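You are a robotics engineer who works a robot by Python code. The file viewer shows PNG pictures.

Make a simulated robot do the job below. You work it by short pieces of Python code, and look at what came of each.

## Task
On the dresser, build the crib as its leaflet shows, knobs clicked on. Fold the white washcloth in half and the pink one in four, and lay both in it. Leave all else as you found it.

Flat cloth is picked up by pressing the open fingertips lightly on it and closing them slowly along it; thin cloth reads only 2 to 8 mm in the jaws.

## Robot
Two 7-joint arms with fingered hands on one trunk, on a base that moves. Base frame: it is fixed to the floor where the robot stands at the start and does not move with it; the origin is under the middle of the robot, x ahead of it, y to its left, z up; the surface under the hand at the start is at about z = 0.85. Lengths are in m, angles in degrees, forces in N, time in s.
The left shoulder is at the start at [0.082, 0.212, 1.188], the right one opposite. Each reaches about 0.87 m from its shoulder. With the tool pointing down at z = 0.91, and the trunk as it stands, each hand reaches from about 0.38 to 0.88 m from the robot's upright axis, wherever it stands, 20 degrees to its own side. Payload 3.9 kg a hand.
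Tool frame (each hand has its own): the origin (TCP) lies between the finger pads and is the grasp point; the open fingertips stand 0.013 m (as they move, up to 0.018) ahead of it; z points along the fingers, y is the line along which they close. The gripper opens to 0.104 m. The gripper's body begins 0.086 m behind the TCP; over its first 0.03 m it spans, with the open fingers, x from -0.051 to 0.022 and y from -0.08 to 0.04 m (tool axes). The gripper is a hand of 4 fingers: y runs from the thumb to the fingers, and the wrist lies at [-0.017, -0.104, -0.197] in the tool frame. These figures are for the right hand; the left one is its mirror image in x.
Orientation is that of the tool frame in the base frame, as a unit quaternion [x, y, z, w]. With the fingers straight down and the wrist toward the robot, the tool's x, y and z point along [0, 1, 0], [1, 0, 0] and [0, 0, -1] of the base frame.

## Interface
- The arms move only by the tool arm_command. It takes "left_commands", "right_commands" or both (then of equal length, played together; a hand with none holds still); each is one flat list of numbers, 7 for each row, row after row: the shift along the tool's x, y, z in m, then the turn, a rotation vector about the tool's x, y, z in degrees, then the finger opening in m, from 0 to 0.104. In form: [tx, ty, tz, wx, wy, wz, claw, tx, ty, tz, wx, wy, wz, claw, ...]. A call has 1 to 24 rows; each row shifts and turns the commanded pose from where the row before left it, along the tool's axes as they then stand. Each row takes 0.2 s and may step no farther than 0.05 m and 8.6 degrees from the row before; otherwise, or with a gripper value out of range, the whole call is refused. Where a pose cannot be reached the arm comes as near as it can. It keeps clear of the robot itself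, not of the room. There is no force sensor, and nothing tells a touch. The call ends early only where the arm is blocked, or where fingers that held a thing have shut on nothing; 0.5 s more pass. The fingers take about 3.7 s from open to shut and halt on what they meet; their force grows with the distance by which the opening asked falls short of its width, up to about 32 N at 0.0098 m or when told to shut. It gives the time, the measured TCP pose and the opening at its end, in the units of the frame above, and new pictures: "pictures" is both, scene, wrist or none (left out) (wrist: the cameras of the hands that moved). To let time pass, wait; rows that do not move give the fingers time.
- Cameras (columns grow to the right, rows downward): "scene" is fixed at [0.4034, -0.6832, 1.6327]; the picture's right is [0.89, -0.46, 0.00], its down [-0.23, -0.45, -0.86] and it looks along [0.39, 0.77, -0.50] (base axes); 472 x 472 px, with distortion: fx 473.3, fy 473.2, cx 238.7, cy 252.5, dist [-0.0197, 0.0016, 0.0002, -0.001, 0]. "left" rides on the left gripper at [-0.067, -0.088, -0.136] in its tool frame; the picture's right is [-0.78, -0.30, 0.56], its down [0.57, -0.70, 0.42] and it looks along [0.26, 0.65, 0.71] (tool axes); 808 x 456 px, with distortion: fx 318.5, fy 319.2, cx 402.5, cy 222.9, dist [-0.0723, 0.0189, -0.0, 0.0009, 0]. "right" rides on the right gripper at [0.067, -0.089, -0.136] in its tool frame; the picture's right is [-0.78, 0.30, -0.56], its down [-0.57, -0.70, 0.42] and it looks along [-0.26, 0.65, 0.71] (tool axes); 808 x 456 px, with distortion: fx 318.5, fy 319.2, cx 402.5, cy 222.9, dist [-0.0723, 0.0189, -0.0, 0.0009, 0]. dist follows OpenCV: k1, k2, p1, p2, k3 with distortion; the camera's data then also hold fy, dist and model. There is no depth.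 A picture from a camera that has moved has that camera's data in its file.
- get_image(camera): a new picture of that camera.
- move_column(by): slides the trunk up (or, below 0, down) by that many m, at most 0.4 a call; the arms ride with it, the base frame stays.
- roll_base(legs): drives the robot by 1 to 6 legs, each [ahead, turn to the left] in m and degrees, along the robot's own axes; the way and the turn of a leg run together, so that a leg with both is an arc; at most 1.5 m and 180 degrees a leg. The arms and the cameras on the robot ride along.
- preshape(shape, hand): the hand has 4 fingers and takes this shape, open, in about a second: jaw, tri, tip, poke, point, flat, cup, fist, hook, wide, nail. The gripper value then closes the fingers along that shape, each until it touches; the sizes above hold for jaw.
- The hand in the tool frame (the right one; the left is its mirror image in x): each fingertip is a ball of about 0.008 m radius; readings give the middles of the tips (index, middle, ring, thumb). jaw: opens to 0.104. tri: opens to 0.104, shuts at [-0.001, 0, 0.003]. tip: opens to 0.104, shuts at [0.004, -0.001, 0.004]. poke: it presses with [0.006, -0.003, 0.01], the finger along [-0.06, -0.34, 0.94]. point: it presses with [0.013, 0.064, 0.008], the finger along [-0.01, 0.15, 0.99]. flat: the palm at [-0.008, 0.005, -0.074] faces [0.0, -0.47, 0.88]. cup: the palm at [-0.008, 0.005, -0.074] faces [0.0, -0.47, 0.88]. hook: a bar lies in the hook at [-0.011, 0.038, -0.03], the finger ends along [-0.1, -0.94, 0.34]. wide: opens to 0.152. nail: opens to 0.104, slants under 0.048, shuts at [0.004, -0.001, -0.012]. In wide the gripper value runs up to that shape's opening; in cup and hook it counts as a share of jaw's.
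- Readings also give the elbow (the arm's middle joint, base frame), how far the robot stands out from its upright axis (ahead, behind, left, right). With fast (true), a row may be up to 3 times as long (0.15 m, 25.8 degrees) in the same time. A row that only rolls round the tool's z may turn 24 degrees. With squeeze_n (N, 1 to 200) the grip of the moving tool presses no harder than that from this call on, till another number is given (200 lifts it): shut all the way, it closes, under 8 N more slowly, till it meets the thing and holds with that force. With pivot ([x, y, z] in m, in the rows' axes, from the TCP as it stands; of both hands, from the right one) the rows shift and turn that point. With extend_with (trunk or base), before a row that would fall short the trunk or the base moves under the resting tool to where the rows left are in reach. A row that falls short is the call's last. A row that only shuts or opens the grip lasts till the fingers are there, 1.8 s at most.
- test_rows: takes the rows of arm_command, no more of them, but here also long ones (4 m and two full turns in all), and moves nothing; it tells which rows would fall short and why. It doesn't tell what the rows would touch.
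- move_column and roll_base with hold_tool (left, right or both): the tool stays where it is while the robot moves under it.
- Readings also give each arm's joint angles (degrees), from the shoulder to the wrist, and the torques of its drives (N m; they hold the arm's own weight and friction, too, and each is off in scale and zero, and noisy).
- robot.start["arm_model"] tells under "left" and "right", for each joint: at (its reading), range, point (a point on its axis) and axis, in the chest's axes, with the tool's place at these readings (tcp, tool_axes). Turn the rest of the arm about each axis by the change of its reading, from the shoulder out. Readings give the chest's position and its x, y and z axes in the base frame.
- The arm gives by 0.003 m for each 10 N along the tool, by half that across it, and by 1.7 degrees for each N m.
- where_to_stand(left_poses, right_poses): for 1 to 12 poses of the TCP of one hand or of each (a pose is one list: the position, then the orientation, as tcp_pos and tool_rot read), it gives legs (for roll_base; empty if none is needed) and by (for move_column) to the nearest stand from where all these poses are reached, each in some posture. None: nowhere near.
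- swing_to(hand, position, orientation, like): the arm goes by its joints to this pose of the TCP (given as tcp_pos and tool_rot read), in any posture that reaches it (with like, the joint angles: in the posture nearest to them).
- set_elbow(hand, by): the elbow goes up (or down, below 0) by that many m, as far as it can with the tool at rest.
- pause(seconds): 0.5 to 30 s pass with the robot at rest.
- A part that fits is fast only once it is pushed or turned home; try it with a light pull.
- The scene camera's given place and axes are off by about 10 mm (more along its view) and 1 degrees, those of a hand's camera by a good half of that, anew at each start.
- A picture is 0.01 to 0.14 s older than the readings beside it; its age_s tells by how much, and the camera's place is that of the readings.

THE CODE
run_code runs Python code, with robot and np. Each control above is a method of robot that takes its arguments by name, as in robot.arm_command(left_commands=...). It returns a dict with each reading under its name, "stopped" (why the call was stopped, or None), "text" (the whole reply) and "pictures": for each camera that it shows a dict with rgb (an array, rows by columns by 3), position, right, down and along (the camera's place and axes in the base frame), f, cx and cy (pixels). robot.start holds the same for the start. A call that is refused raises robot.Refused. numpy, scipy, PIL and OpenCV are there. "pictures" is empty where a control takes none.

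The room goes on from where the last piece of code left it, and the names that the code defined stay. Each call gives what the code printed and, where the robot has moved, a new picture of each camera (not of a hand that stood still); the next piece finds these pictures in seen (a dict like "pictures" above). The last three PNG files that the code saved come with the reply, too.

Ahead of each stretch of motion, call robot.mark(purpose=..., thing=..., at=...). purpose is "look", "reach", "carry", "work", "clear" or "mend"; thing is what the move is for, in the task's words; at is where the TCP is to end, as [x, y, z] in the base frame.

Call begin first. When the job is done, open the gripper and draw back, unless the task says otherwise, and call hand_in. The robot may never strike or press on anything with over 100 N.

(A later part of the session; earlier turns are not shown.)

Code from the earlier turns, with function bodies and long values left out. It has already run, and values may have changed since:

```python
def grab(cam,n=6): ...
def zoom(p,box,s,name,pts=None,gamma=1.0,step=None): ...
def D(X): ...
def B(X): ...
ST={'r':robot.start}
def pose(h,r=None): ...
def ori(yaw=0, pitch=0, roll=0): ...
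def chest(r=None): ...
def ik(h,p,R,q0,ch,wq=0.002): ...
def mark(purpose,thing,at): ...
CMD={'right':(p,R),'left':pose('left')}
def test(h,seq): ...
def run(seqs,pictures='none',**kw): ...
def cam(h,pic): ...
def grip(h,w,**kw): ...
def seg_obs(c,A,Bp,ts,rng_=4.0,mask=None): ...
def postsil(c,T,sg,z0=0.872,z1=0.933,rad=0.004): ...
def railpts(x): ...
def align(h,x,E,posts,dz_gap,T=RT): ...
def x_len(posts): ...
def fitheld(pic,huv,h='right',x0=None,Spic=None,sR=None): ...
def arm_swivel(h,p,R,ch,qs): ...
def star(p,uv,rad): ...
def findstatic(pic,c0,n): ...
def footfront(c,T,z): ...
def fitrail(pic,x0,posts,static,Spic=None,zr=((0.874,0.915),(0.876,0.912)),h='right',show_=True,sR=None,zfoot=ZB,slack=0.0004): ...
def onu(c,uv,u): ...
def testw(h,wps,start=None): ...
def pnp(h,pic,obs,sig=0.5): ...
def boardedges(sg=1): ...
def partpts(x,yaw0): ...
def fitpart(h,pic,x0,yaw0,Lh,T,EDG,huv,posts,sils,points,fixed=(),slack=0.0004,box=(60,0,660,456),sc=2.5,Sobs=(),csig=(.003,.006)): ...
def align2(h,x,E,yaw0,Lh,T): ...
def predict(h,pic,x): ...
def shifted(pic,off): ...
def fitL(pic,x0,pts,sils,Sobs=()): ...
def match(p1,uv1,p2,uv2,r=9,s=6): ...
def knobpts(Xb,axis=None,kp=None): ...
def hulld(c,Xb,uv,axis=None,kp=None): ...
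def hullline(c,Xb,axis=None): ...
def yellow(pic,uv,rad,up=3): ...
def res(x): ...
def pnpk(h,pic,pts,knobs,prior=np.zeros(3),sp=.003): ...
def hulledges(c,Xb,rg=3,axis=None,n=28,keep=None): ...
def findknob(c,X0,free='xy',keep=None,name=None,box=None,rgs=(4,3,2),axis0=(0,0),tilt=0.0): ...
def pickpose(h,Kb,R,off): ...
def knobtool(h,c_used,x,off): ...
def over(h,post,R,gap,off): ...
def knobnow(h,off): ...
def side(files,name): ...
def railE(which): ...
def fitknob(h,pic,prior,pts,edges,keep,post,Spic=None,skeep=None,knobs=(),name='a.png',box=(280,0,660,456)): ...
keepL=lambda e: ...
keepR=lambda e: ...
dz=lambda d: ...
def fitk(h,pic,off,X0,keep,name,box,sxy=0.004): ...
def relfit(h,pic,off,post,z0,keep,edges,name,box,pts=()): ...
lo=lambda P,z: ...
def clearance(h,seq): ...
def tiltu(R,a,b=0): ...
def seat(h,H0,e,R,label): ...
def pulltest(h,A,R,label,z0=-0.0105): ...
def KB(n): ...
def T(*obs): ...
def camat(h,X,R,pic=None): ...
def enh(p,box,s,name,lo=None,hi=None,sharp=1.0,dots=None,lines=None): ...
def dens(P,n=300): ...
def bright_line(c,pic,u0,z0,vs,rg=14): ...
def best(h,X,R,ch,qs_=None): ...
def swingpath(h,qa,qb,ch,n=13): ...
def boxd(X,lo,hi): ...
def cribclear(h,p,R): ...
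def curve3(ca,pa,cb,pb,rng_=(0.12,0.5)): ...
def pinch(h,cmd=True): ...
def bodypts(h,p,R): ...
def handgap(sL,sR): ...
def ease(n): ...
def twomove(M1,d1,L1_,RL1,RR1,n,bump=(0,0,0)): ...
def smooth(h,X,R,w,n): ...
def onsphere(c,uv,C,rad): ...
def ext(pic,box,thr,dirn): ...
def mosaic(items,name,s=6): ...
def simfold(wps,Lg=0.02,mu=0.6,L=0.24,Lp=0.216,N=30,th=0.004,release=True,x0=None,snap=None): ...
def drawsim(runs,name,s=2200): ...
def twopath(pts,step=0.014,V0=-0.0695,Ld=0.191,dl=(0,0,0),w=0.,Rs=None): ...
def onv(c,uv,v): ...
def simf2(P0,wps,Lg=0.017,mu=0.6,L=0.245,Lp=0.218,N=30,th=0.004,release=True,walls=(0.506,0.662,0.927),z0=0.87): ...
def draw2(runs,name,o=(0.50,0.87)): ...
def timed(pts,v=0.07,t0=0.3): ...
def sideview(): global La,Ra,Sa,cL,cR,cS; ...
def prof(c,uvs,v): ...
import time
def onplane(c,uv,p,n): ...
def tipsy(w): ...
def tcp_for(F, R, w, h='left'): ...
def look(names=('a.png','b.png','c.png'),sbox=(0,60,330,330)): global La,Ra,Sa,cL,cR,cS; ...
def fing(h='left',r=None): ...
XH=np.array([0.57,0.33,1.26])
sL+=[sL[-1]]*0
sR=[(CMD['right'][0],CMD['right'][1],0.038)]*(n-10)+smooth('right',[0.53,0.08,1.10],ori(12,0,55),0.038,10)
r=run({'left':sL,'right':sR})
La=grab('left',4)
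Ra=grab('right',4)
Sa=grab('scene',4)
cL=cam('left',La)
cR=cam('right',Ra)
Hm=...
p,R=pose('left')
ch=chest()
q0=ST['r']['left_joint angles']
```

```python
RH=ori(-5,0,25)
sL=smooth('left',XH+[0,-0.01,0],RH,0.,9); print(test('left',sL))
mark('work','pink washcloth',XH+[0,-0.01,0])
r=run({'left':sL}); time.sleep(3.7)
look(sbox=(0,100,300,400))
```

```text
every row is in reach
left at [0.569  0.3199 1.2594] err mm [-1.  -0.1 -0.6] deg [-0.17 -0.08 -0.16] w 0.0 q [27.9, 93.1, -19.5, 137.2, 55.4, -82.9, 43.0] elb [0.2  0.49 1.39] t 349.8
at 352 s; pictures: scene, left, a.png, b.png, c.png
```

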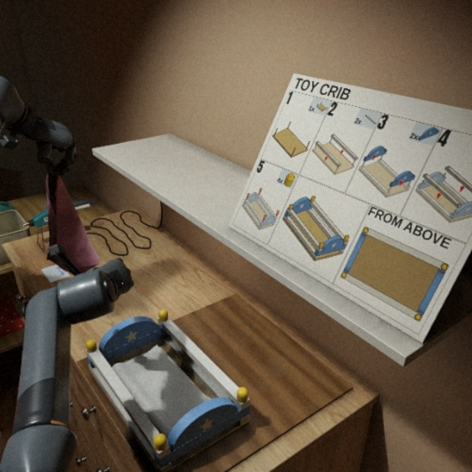

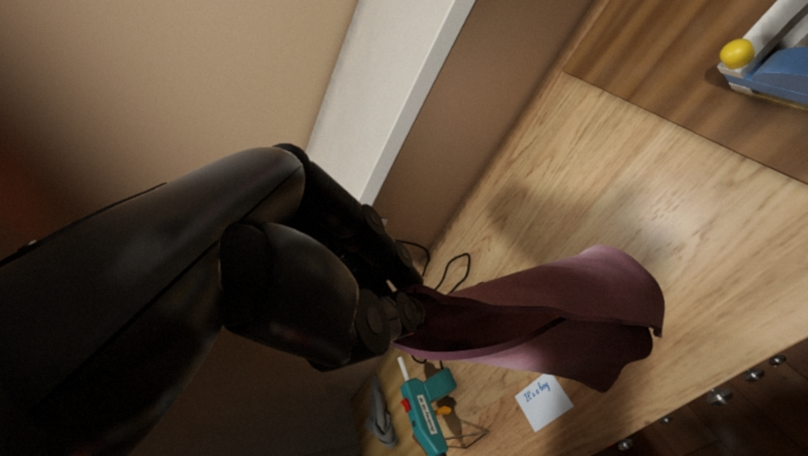

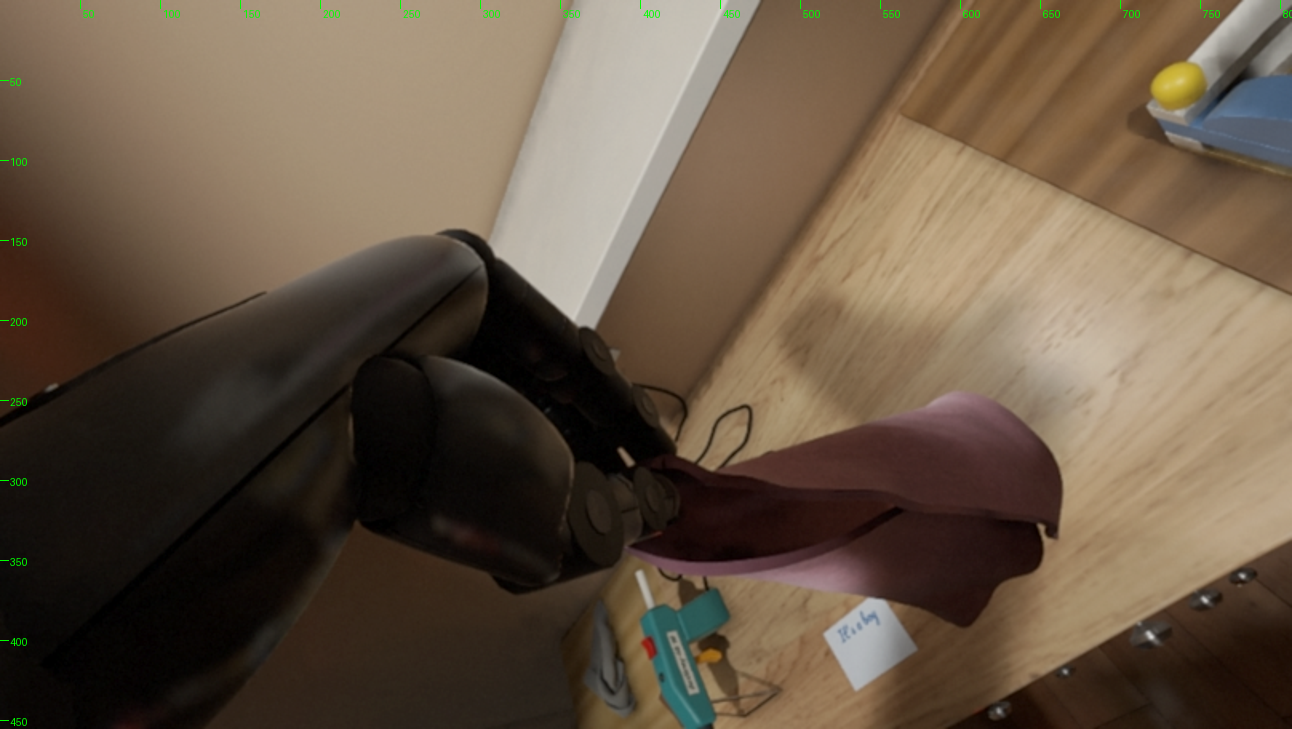

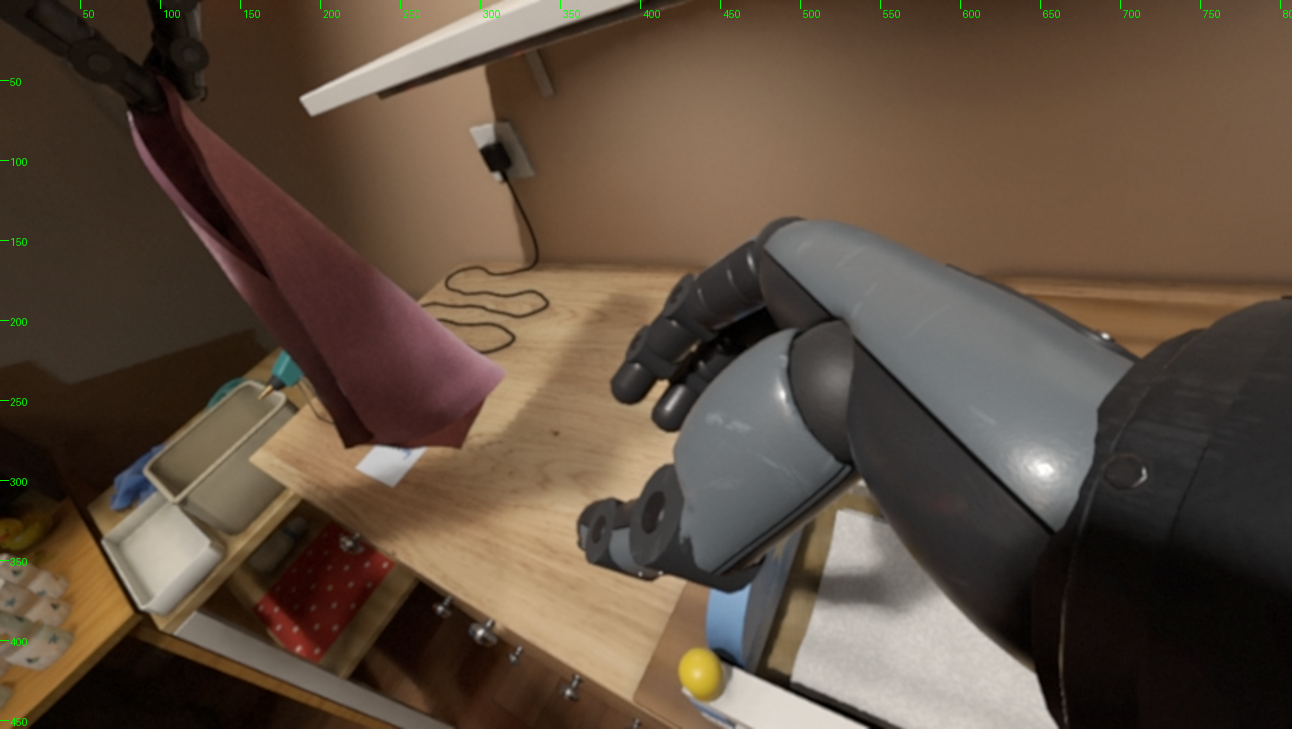

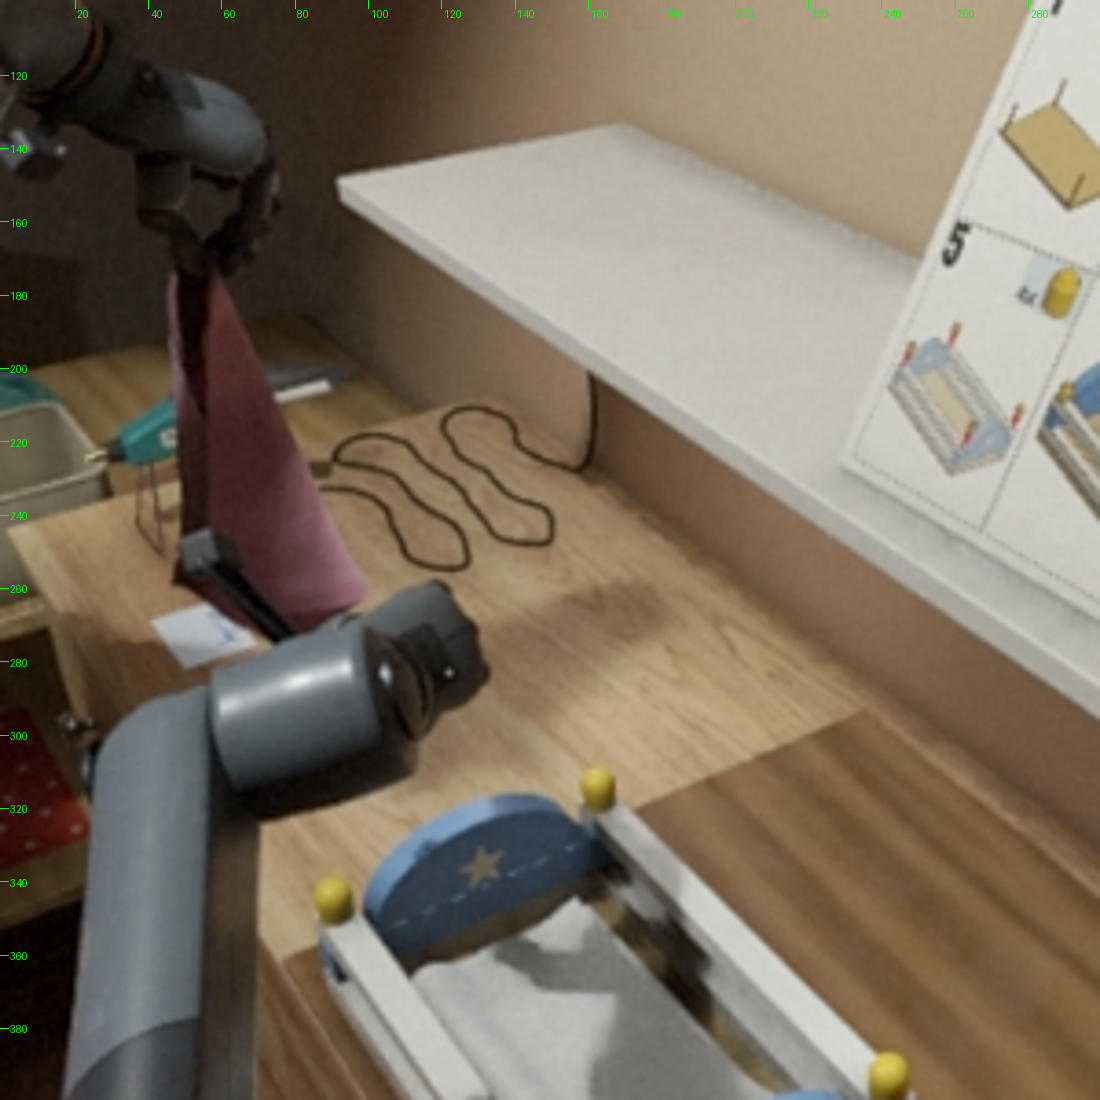

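```python
La=grab('left',8);Ra=grab('right',8);Sa=grab('scene',8);cL=cam('left',La);cR=cam('right',Ra);cS=cam('scene',Sa)
zoom(La,(370,230,690,410),3.6,'a.png',gamma=.5); zoom(Ra,(60,30,330,300),3.8,'b.png',gamma=.5);zoom(Sa,(20,150,110,290),7,'c.png',gamma=.5)
print(D(cL['position']),D(cR['position']))
```

```text
[0.47745383 0.21269277 1.34904397] [ 0.45737592 -0.01369416  1.23124148]
at 352 s; pictures: a.png, b.png, c.png
```

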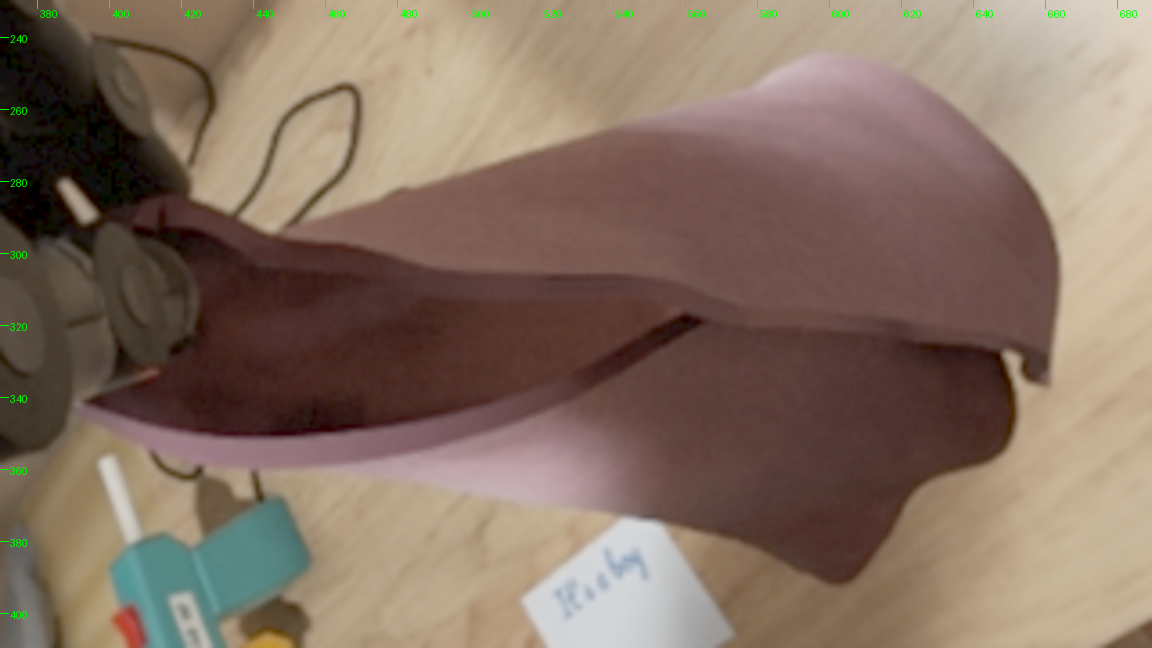

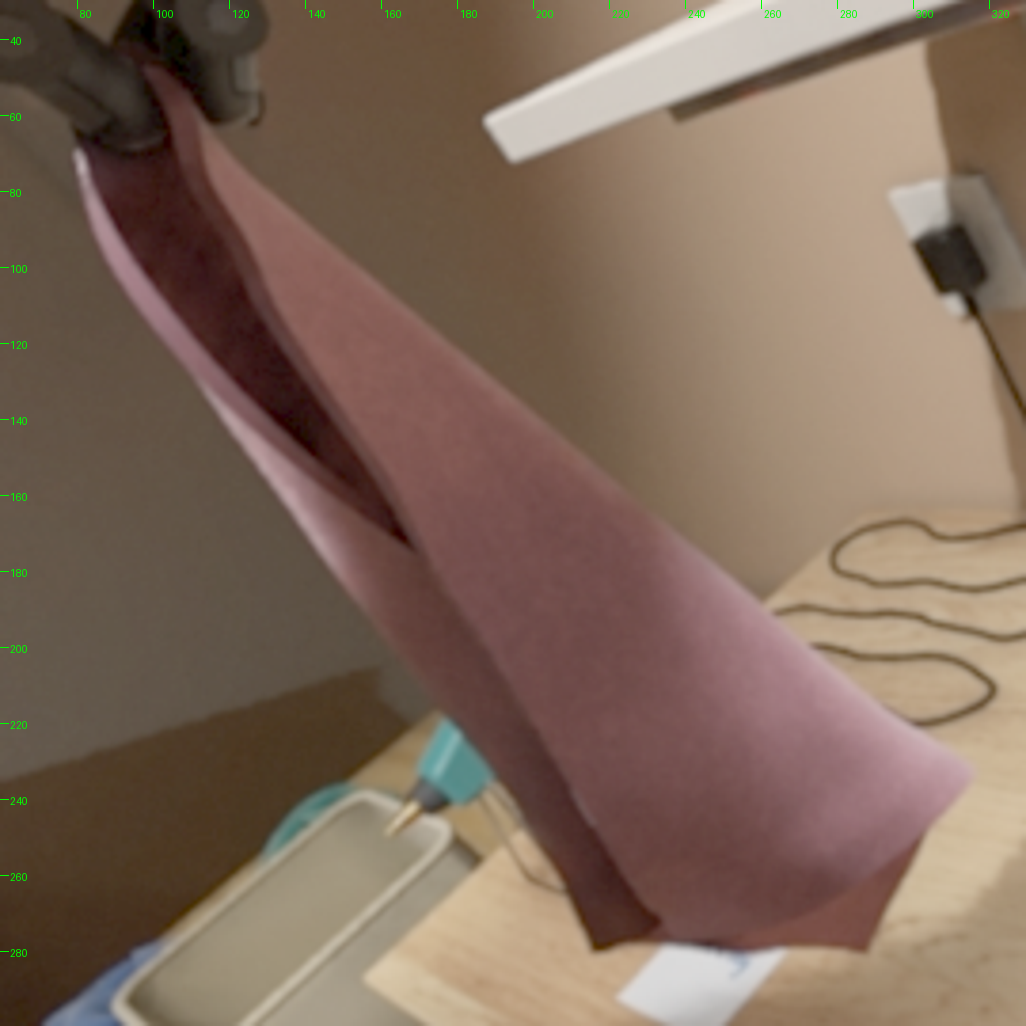

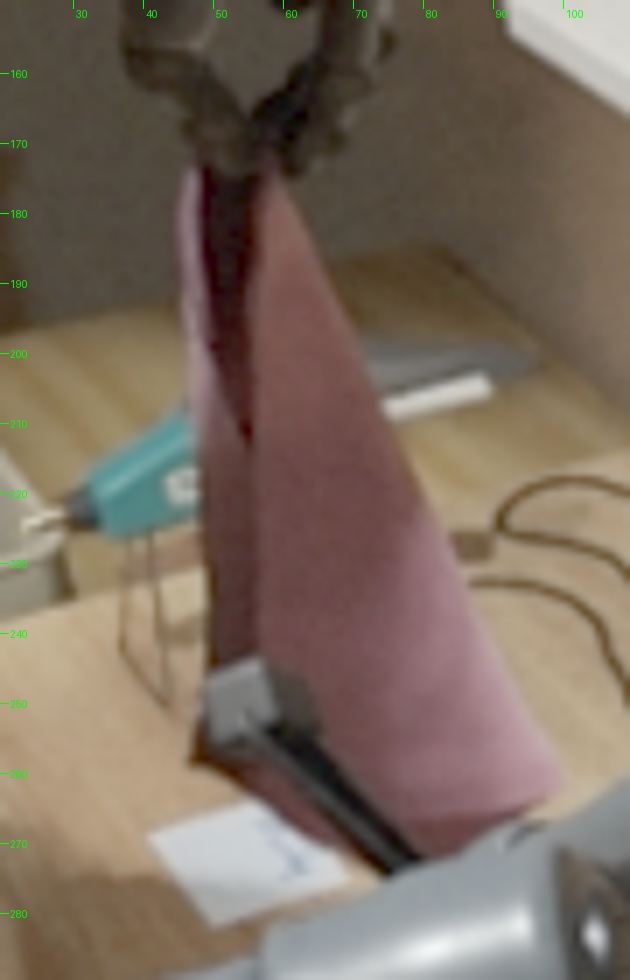

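```python
Bc=T((cL,(660,336)),(cR,(236,278)))
print('top hem'); Hm=curve3(cR,[(108,66),(127,104),(150,142),(170,175),(190,206),(210,237),(222,257),(233,273)],cL,[(415,288),(440,298),(490,308),(550,310),(580,318),(620,322),(650,326),(658,330),(660,336)],rng_=(0.25,0.5))
print('side hem'); Hs=curve3(cR,[(245,278),(262,274),(280,265),(295,255),(304,247),(312,237)],cL,[(660,334),(663,312),(662,295),(655,281),(640,265),(622,250),(605,244),(595,245)],rng_=(0.25,0.55))
T((cL,(603,391)),(cR,(216,279)),(cS,(47,258.5)))
T((cL,(650,352)),(cR,(228,273)))
print('inner hem');Hi=curve3(cR,[(85,90),(110,122),(140,150),(165,172)],cL,[(395,342),(420,353),(460,355),(500,347),(530,335),(562,318)],rng_=(0.25,0.5))
enh(La,(620,280,680,380),9,'a.png');enh(Ra,(195,225,300,295),9,'b.png')
```

```text
[0.5183 0.3062 1.0402] [[2.1, 2.5], [1.4, -1.6]]
top hem
(108, 66) [0.5616 0.311  1.2451] 0.3
(127, 104) [0.5527 0.3088 1.2182] 0.1
(150, 142) [0.544  0.3004 1.1884] 0.1
(170, 175) [0.5374 0.2985 1.1599] 0.1
(190, 206) [0.5312 0.2964 1.13  ] 0.2
(210, 237) [0.5239 0.2925 1.0981] 0.2
(222, 257) [0.519  0.2938 1.0746] 0.0
(233, 273) [0.5174 0.3045 1.0478] 3.2
side hem
(245, 278) [0.5227 0.3076 1.0311] 0.1
(262, 274) [0.5349 0.2934 1.0275] 0.1
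(280, 265) [0.5525 0.2821 1.0252] 0.1
(295, 255) [0.5721 0.2803 1.0198] 0.2
(304, 247) [0.587  0.2811 1.0169] 0.1
(312, 237) [0.6046 0.2851 1.0145] 0.1
[0.5152 0.3928 1.0067] [[0.6, 0.8], [1.4, 0.6], [-0.1, -0.7]]
[0.516  0.3195 1.0435] [[-0.6, -0.8], [-0.5, 0.5]]
inner hem
(85, 90) [0.5438 0.3367 1.2384] 0.1
(110, 122) [0.5394 0.3313 1.2122] 0.1
(140, 150) [0.5393 0.3222 1.1846] 0.1
(165, 172) [0.5373 0.3034 1.163 ] 3.8
at 352 s; pictures: a.png, b.png
```

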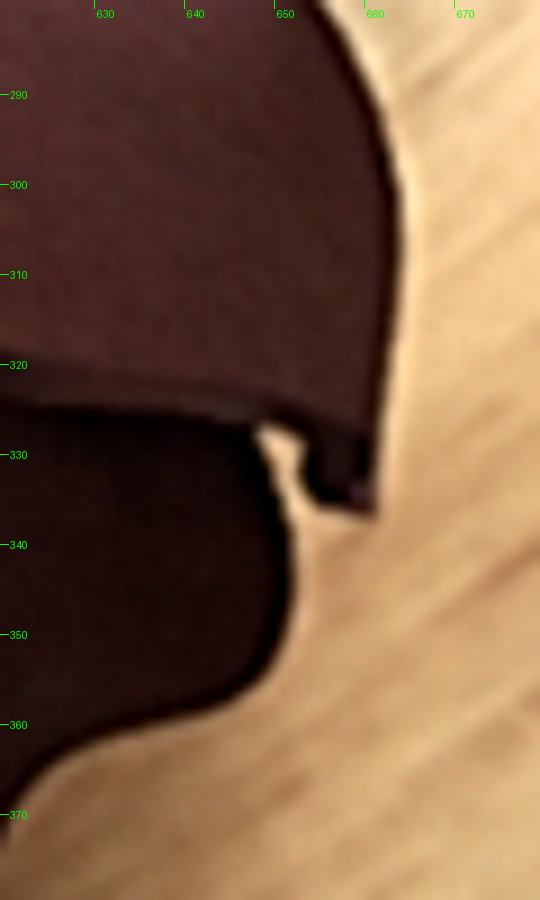

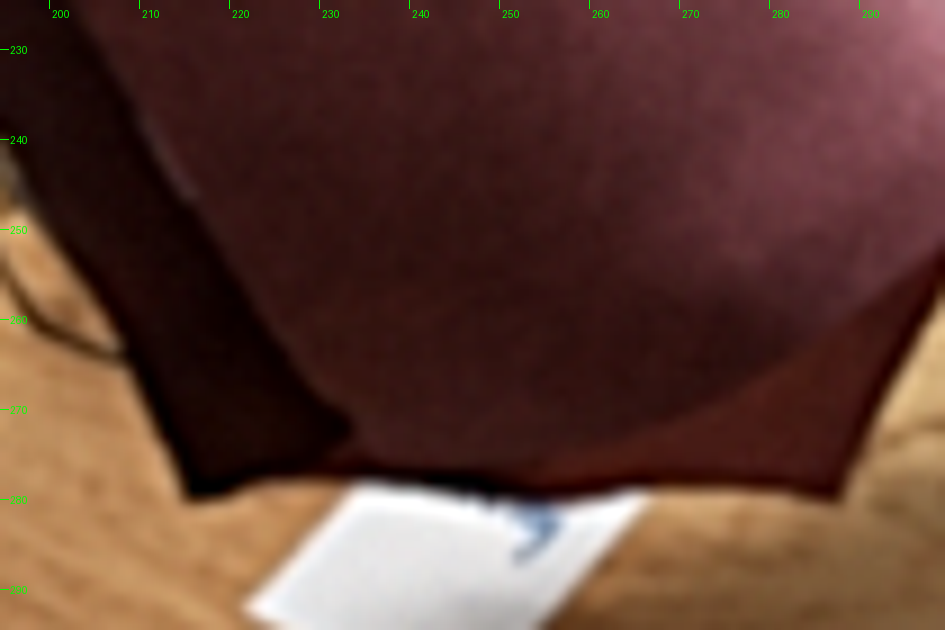

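```python
ch=chest(); 
qLs=[ST['r']['left_joint angles'],[60,60,-60,110,30,-80,60],[40,100,-30,120,60,-80,40],[90,60,-80,100,10,-90,20],[80,90,-70,110,40,-80,0]]
for X in ([0.60,0.33,1.23],[0.62,0.15,1.30],[0.60,0.45,1.23]):
  for roll in (0,25,50,70):
    out=[]
    for yaw in (-60,-40,-20,0,20,40):
        o=arm_swivel('left',B(X),ori(yaw,0,roll),ch,qLs[:4]); out.append(o[0][0] if o else None)
    print(X,roll,out)
qRs=[ST['r']['right_joint angles'],[50,20,-60,100,0,-60,100],[60,10,-70,90,-30,-80,100]]
for X in ([0.55,0.30,1.04],[0.55,0.30,1.2],[0.57,0.12,1.10]):
    out=[]
    for yaw in (0,-20,-40,-60,-80,-100):
        o=arm_swivel('right',B(X),ori(yaw,0,75),ch,qRs); out.append(o[0][0] if o else None)
    print('R',X,out)
```

```text
[0.6, 0.33, 1.23] 0 [40, 31, 23, 18, 16, 17]
[0.6, 0.33, 1.23] 25 [20, 13, 12, 14, 17, 11]
[0.6, 0.33, 1.23] 50 [14, 6, 8, 13, 3, 0]
[0.6, 0.33, 1.23] 70 [14, 5, 11, 5, 0, 0]
[0.62, 0.15, 1.3] 0 [33, 26, 21, 19, 18, 12]
[0.62, 0.15, 1.3] 25 [16, 15, 17, 17, 3, 0]
[0.62, 0.15, 1.3] 50 [5, 10, 14, 0, 0, 0]
[0.62, 0.15, 1.3] 70 [2, 11, 2, 0, 0, 0]
[0.6, 0.45, 1.23] 0 [36, 43, 36, 30, 28, 26]
[0.6, 0.45, 1.23] 25 [33, 26, 25, 25, 26, 24]
[0.6, 0.45, 1.23] 50 [23, 19, 16, 19, 20, 5]
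[0.6, 0.45, 1.23] 70 [23, 18, 14, 21, 7, 0]
R [0.55, 0.3, 1.04] [13, 0, None, None, None, None]
R [0.55, 0.3, 1.2] [31, 19, 8, None, None, None]
R [0.57, 0.12, 1.1] [41, 17, 8, 2, 0, None]
at 352 s; pictures: none, as the robot has not moved
```

```python
for X in ([0.60,0.33,1.25],[0.62,0.38,1.25],[0.62,0.38,1.22]):
  for yaw,pit,roll in ((0,0,50),(15,0,50),(25,0,45),(30,0,35),(45,0,25),(15,15,50),(30,20,45)):
    s=smooth('left',X,ori(yaw,pit,roll),0.,8); print(X,(yaw,pit,roll),clearance('left',s),test('left',s)[:170])
```

```text
[0.6, 0.33, 1.25] (0, 0, 50) 0.054 every row is in reach
[0.6, 0.33, 1.25] (15, 0, 50) 0.052 every row is in reach
[0.6, 0.33, 1.25] (25, 0, 45) 0.054 every row is in reach
[0.6, 0.33, 1.25] (30, 0, 35) 0.059 every row is in reach
[0.6, 0.33, 1.25] (45, 0, 25) 0.067 every row is in reach
[0.6, 0.33, 1.25] (15, 15, 50) 0.062 every row is in reach
[0.6, 0.33, 1.25] (30, 20, 45) 0.07 every row is in reach
[0.62, 0.38, 1.25] (0, 0, 50) 0.035 every row is in reach
[0.62, 0.38, 1.25] (15, 0, 50) 0.036 every row is in reach
[0.62, 0.38, 1.25] (25, 0, 45) 0.039 every row is in reach
[0.62, 0.38, 1.25] (30, 0, 35) 0.041 every row is in reach
[0.62, 0.38, 1.25] (45, 0, 25) 0.048 every row is in reach
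[0.62, 0.38, 1.25] (15, 15, 50) 0.047 every row is in reach
[0.62, 0.38, 1.25] (30, 20, 45) 0.055 every row is in reach
[0.62, 0.38, 1.22] (0, 0, 50) 0.026 every row is in reach
[0.62, 0.38, 1.22] (15, 0, 50) 0.017 every row is in reach
[0.62, 0.38, 1.22] (25, 0, 45) 0.018 every row is in reach
[0.62, 0.38, 1.22] (30, 0, 35) 0.027 every row is in reach
[0.62, 0.38, 1.22] (45, 0, 25) 0.037 every row is in reach
[0.62, 0.38, 1.22] (15, 15, 50) 0.032 every row is in reach
[0.62, 0.38, 1.22] (30, 20, 45) 0.039 every row is in reach
at 352 s; pictures: scene
```

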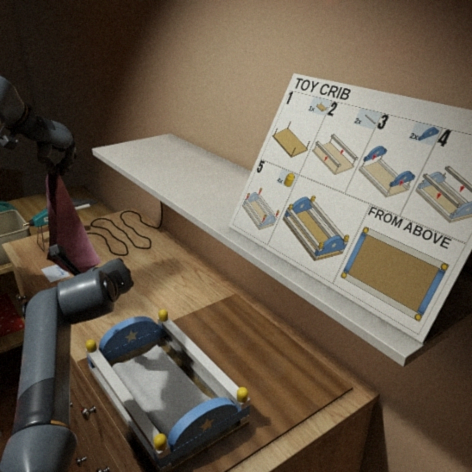

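```python
XH=np.array([0.595,0.33,1.27]); RH=ori(25,0,48)
sL=smooth('left',XH,RH,0.,10); print(test('left',sL),handgap(sL,[(CMD['right'][0],CMD['right'][1],0.04)]*len(sL)))
mark('work','pink washcloth',XH)
r=run({'left':sL}); time.sleep(3.7)
look(sbox=(0,100,300,400))
zoom(La,(0,0,808,456),1.6,'a.png',gamma=.55);zoom(Ra,(0,0,500,400),2.4,'b.png',gamma=.55)
```

```text
every row is in reach 0.162
left at [0.5934 0.3305 1.2701] err mm [-1.6  0.5  0.1] deg [0.14 0.01 0.1 ] w 0.0 q [86.5, 75.4, -84.8, 119.9, 52.6, -115.2, 63.4] elb [0.33 0.43 1.44] t 354.3
at 359 s; pictures: scene, left, c.png, a.png, b.png
```

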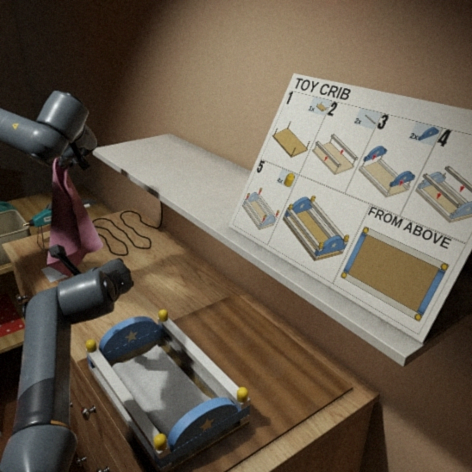

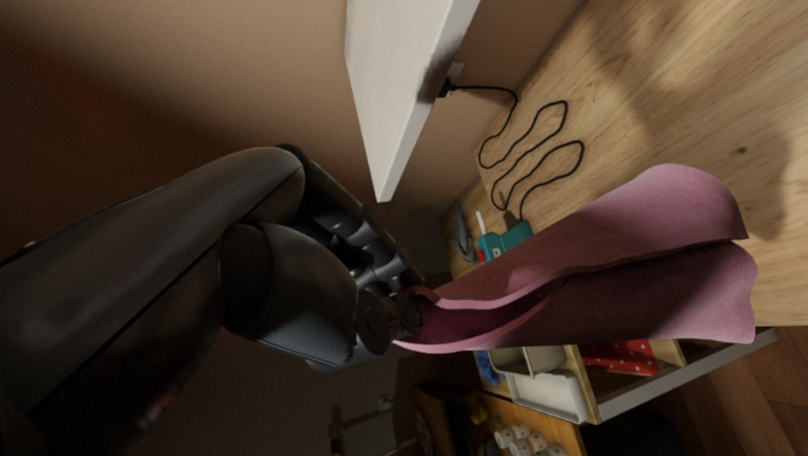

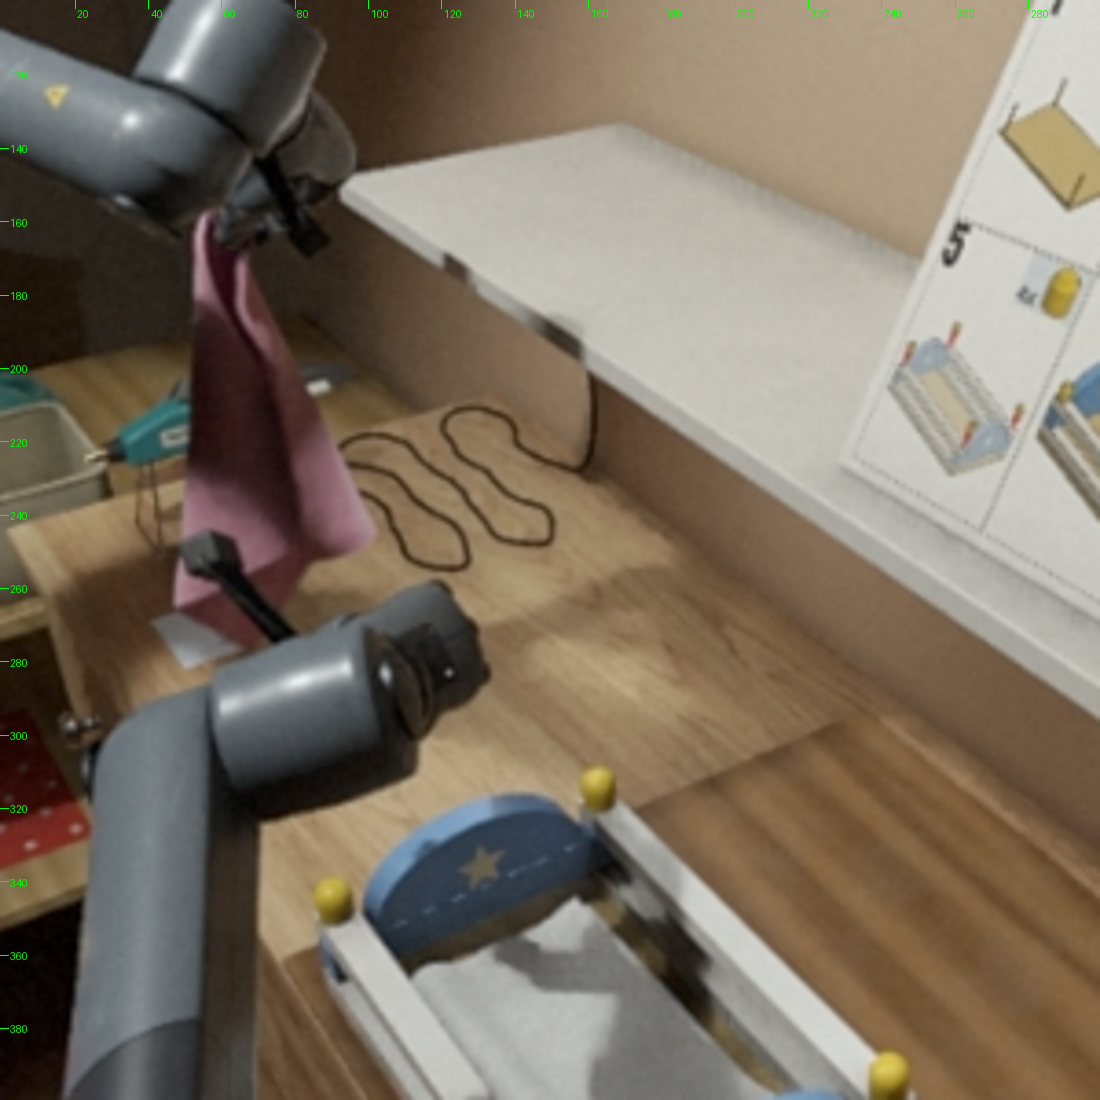

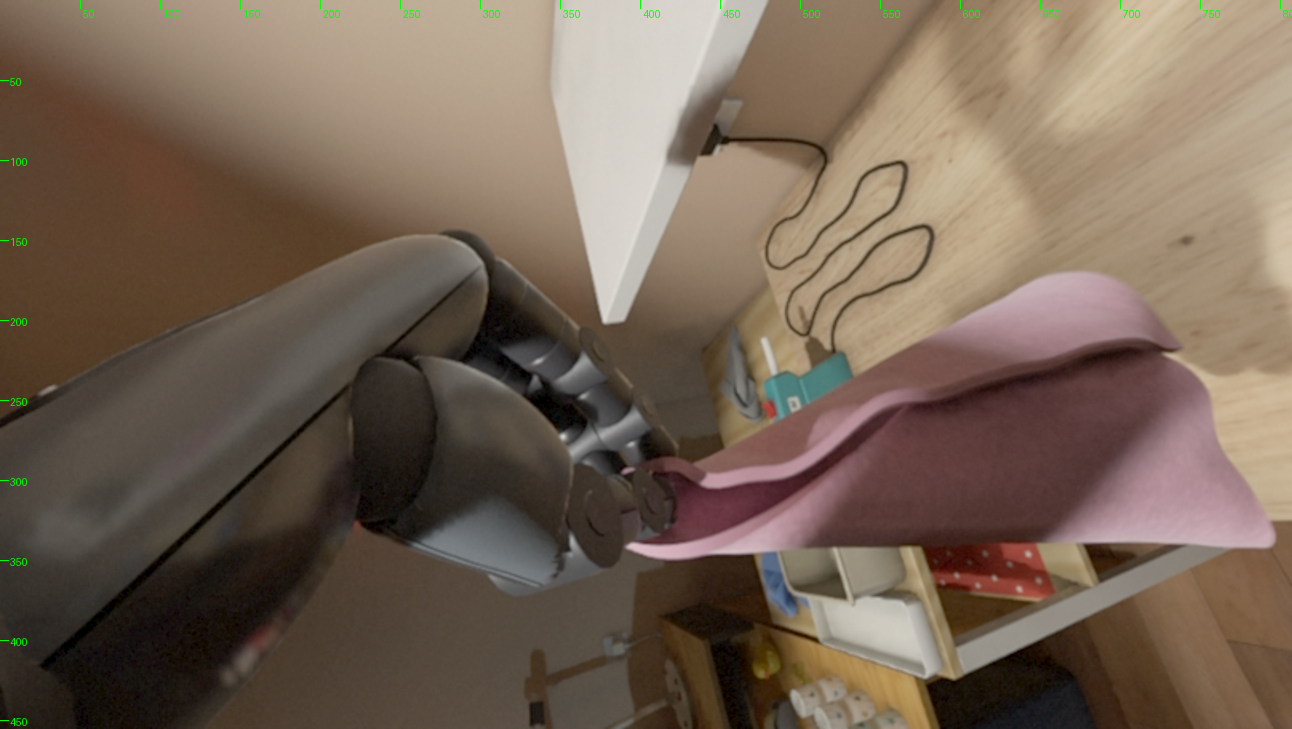

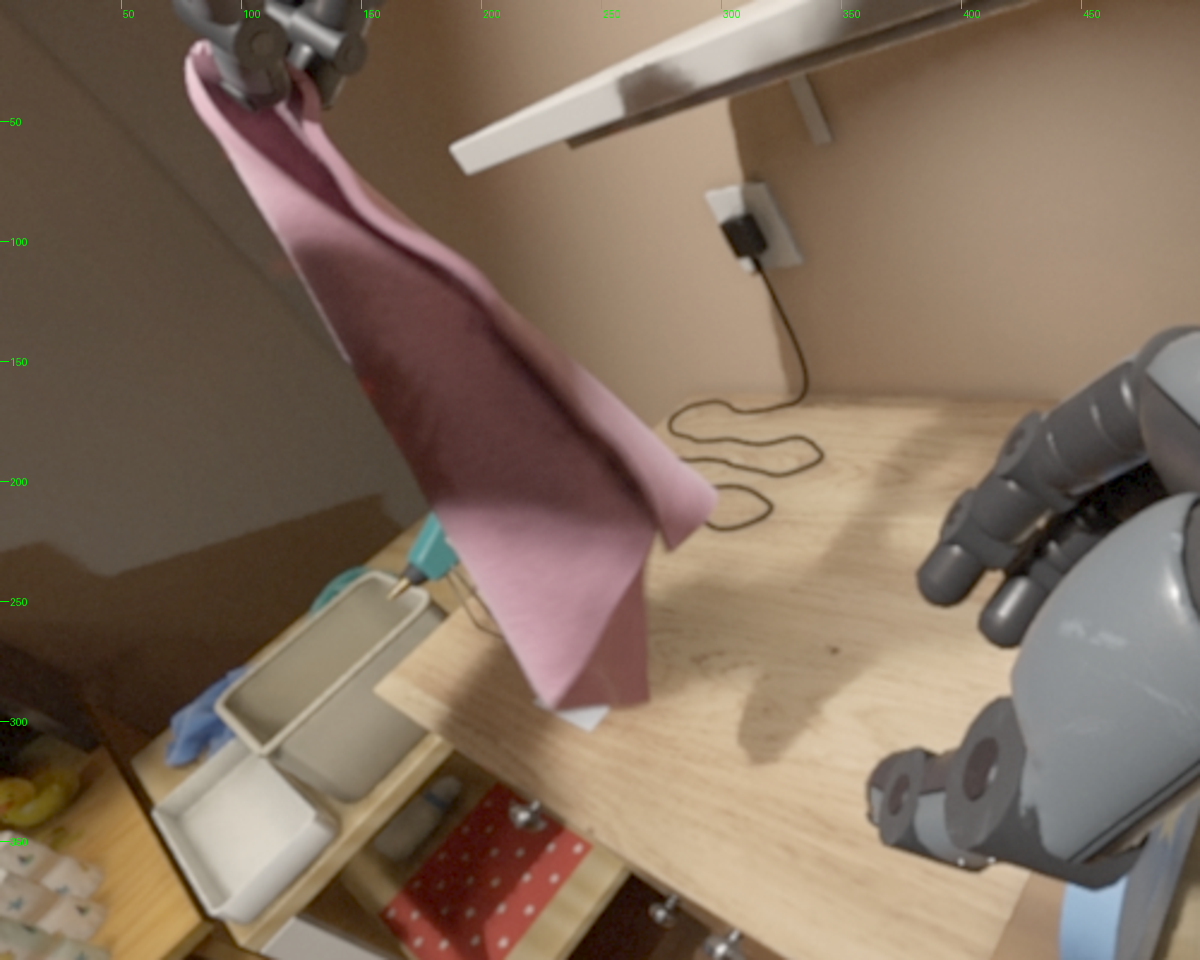

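```python
La=grab('left',8);Ra=grab('right',8);Sa=grab('scene',8);cL=cam('left',La);cR=cam('right',Ra);cS=cam('scene',Sa)
zoom(La,(560,150,808,360),4.6,'a.png',gamma=.6); zoom(Ra,(170,100,320,310),5,'b.png',gamma=.6);zoom(Sa,(40,150,115,290),8,'c.png',gamma=.6)
print(D(cL['position']),D(cR['position']))
```

```text
[0.57991714 0.16883582 1.30642376] [ 0.45737552 -0.01369404  1.23124138]
at 359 s; pictures: a.png, b.png, c.png
```

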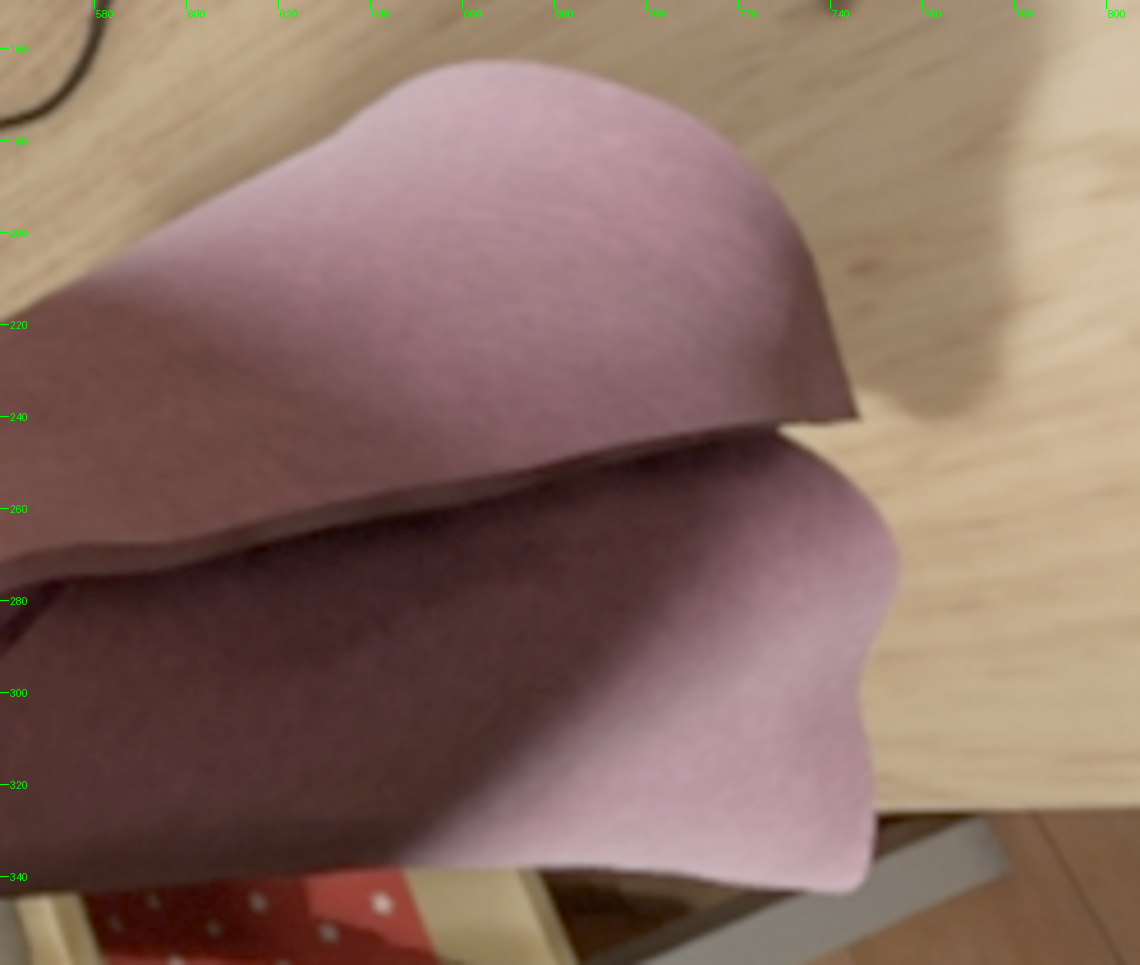

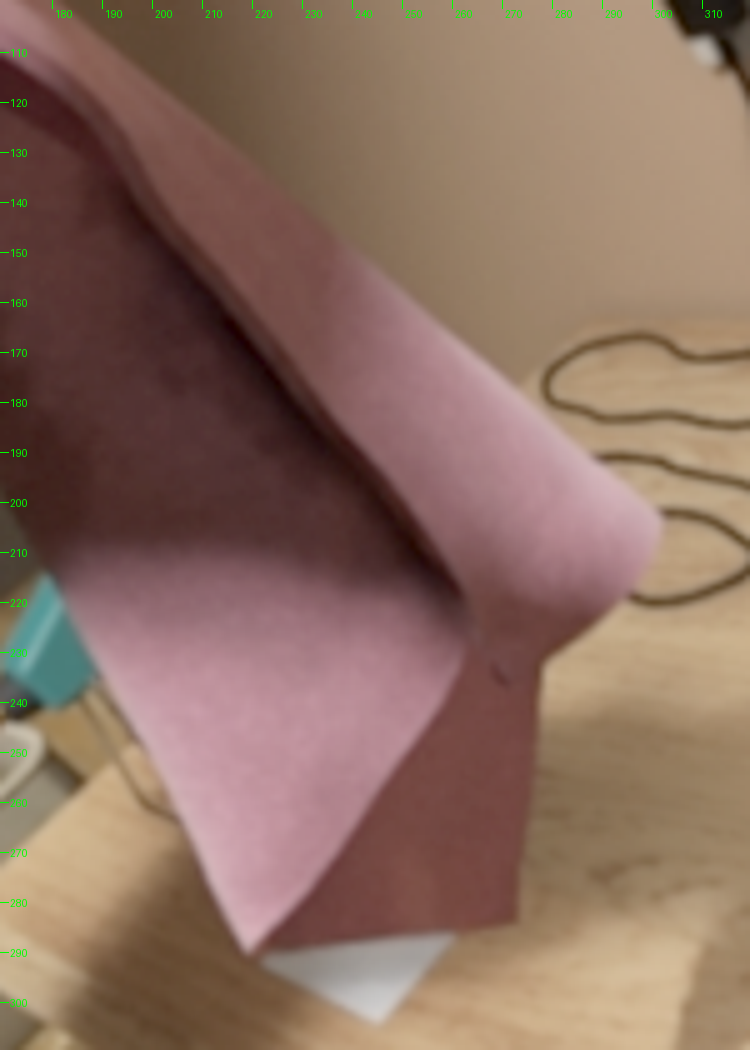

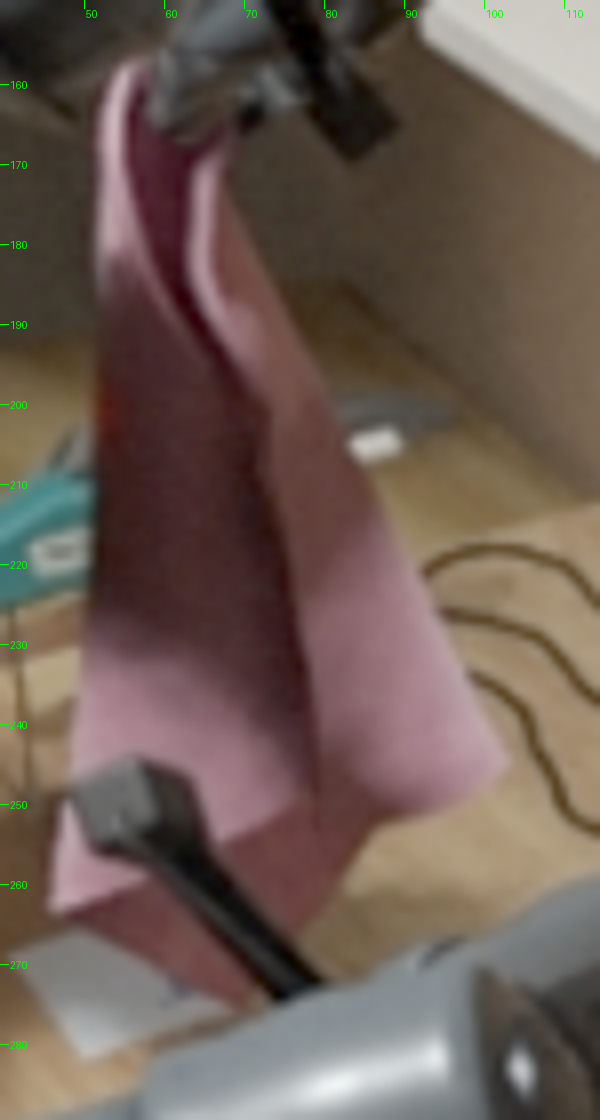

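```python
Bc=T((cL,(746,240)),(cR,(271,236)))
print('top hem'); Hm=curve3(cR,[(182,115),(197,137),(220,165),(240,189),(255,208),(263,221),(268,232)],cL,[(520,296),(560,273),(600,268),(640,258),(680,250),(700,245),(728,241),(746,240)],rng_=(0.25,0.5))
print('side hem'); Hs=curve3(cR,[(278,231),(287,225),(295,218),(300,211),(302,203)],cL,[(746,240),(740,218),(733,200),(720,183),(700,169),(675,163),(655,165),(640,174)],rng_=(0.25,0.55))
print('inner');Hi=curve3(cR,[(225,286),(235,274),(245,259),(255,244),(262,231)],cL,[(745,343),(749,325),(746,300),(755,275),(750,260),(740,250),(729,243)],rng_=(0.25,0.55))
# is it swinging?
for i in range(5):
    p=robot.get_image(camera='left'); a=p['pictures']['left']['rgb'].astype(int); m=(a[...,0]-a[...,1]>12)&(a[...,2]>a[...,1]-6); m[:,:600]=0; m[260:]=0; ys,xs=np.nonzero(m); print(p.get('time'),xs.mean().round(1),ys.mean().round(1),end=' | ')
```

```text
[0.5749 0.3026 1.0449] [[-0.6, 2.6], [1.5, -0.6]]
top hem
(182, 115) [0.5836 0.3117 1.191 ] 0.0
(197, 137) [0.5839 0.3171 1.1683] 0.1
(220, 165) [0.5822 0.3113 1.137 ] 0.1
(240, 189) [0.5811 0.3069 1.1074] 0.2
(255, 208) [0.5806 0.3063 1.0813] 0.2
(263, 221) [0.5797 0.3097 1.062 ] 0.1
(268, 232) [0.5794 0.319  1.0427] 0.1
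side hem
(278, 231) [0.5823 0.3003 1.045 ] 0.1
(287, 225) [0.595  0.2995 1.0422] 0.1
(295, 218) [0.6087 0.3002 1.0402] 0.1
(300, 211) [0.621  0.3034 1.0398] 0.1
(302, 203) [0.6318 0.3077 1.0428] 0.1
inner
(225, 286) [0.5084 0.3426 1.0219] 0.2
(235, 274) [0.523  0.3308 1.0299] 0.1
(245, 259) [0.5396 0.3198 1.04  ] 0.0
(255, 244) [0.5539 0.3029 1.0532] 0.1
(262, 231) [0.567  0.2971 1.0612] 0.1
None 668.4 216.3 | None 668.5 216.5 | None 668.5 216.6 | None 668.3 216.3 | None 668.4 216.3 |
at 359 s; pictures: none, as the robot has not moved
```

```python
for X in ([0.60,0.33,1.27],[0.61,0.27,1.27],[0.62,0.22,1.27]):
  for yaw,pit,roll in ((45,0,25),(55,0,25),(60,0,15),(45,0,15)):
    s=smooth('left',X,ori(yaw,pit,roll),0.,8); print(X,(yaw,pit,roll),clearance('left',s),test('left',s)[:120])
for v in (0.32,0.26,0.21):
  for yaw in (0,-15,-30):
    print(v,yaw,testw('right',[([0.58,v-0.08,1.21],ori(yaw,0,80),0.03),([0.60,v,1.21],ori(yaw,0,80),0.03),([0.59,v-0.02,1.06],ori(yaw,0,80),0.03)])[:150])
```

```text
[0.6, 0.33, 1.27] (45, 0, 25) 0.071 every row is in reach
[0.6, 0.33, 1.27] (55, 0, 25) 0.071 every row is in reach
[0.6, 0.33, 1.27] (60, 0, 15) 0.071 every row is in reach
[0.6, 0.33, 1.27] (45, 0, 15) 0.071 every row is in reach
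[0.61, 0.27, 1.27] (45, 0, 25) 0.067 every row is in reach
[0.61, 0.27, 1.27] (55, 0, 25) 0.071 every row is in reach
[0.61, 0.27, 1.27] (60, 0, 15) 0.071 every row is in reach
[0.61, 0.27, 1.27] (45, 0, 15) 0.067 every row is in reach
[0.62, 0.22, 1.27] (45, 0, 25) 0.059 every row is in reach
[0.62, 0.22, 1.27] (55, 0, 25) 0.066 every row is in reach
[0.62, 0.22, 1.27] (60, 0, 15) 0.069 every row is in reach
[0.62, 0.22, 1.27] (45, 0, 15) 0.06 every row is in reach
0.32 0 right hand would fall short: row 3 (row 3: the arm would meet the robot's body; short by 0.034 m and 0.0 degrees; another posture of the arm reaches t
0.32 -15 right hand would fall short: row 3 (row 3: the arm would meet the robot's body; short by 0.035 m and 0.0 degrees; another posture of the arm reaches t
0.32 -30 right hand would fall short: row 3 (row 3: the arm would meet the robot's body; short by 0.084 m and 0.0 degrees; the last pose is in reach with the t
0.26 0 every row is in reach
0.26 -15 every row is in reach
0.26 -30 right hand would fall short: row 3 (row 3: the arm would meet the robot's body; short by 0.023 m and 0.0 degrees; another posture of the arm reaches t
0.21 0 every row is in reach
0.21 -15 every row is in reach
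0.21 -30 every row is in reach
at 359 s; pictures: scene
```

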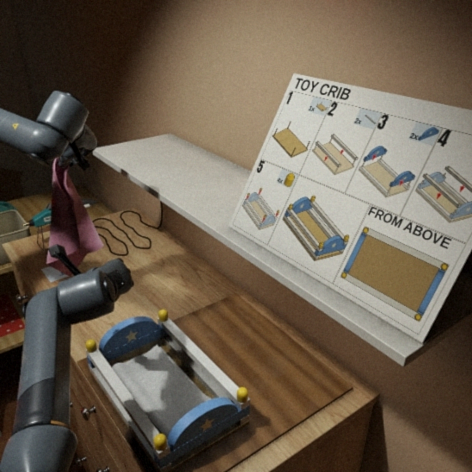

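```python
XH=np.array([0.61,0.235,1.28]); RH=ori(55,0,22); RG=ori(-18,0,85)
sL=smooth('left',XH,RH,0.,12); sR=smooth('right',[0.575,0.125,1.215],RG,0.03,len(sL))
print(test('left',sL),test('right',sR),handgap(sL,sR),clearance('left',sL),clearance('right',sR))
mark('reach','pink washcloth',[0.575,0.125,1.215])
r=run({'left':sL,'right':sR}); time.sleep(3.7)
look(sbox=(0,100,300,400))
zoom(La,(0,0,808,456),1.6,'a.png',gamma=.55);zoom(Ra,(0,0,808,456),1.6,'b.png',gamma=.55)
```

```text
every row is in reach every row is in reach 0.08 0.071 0.078
left at [0.609  0.2353 1.2796] err mm [-1.   0.3 -0.4] deg [-0.05  0.24 -0.04] w 0.0 q [108.9, 64.7, -97.8, 108.6, 86.0, -110.0, 105.4] elb [0.35 0.37 1.51] t 362.1
right at [0.5742 0.1251 1.2149] err mm [-0.8  0.1 -0.1] deg [-0.13 -0.04 -0.21] w 0.0297 q [4.9, 4.1, -46.4, 114.3, -23.5, -32.4, 114.4] elb [ 0.17 -0.23  1.07] t 362.1
at 367 s; pictures: scene, right, left, c.png, a.png, b.png
```

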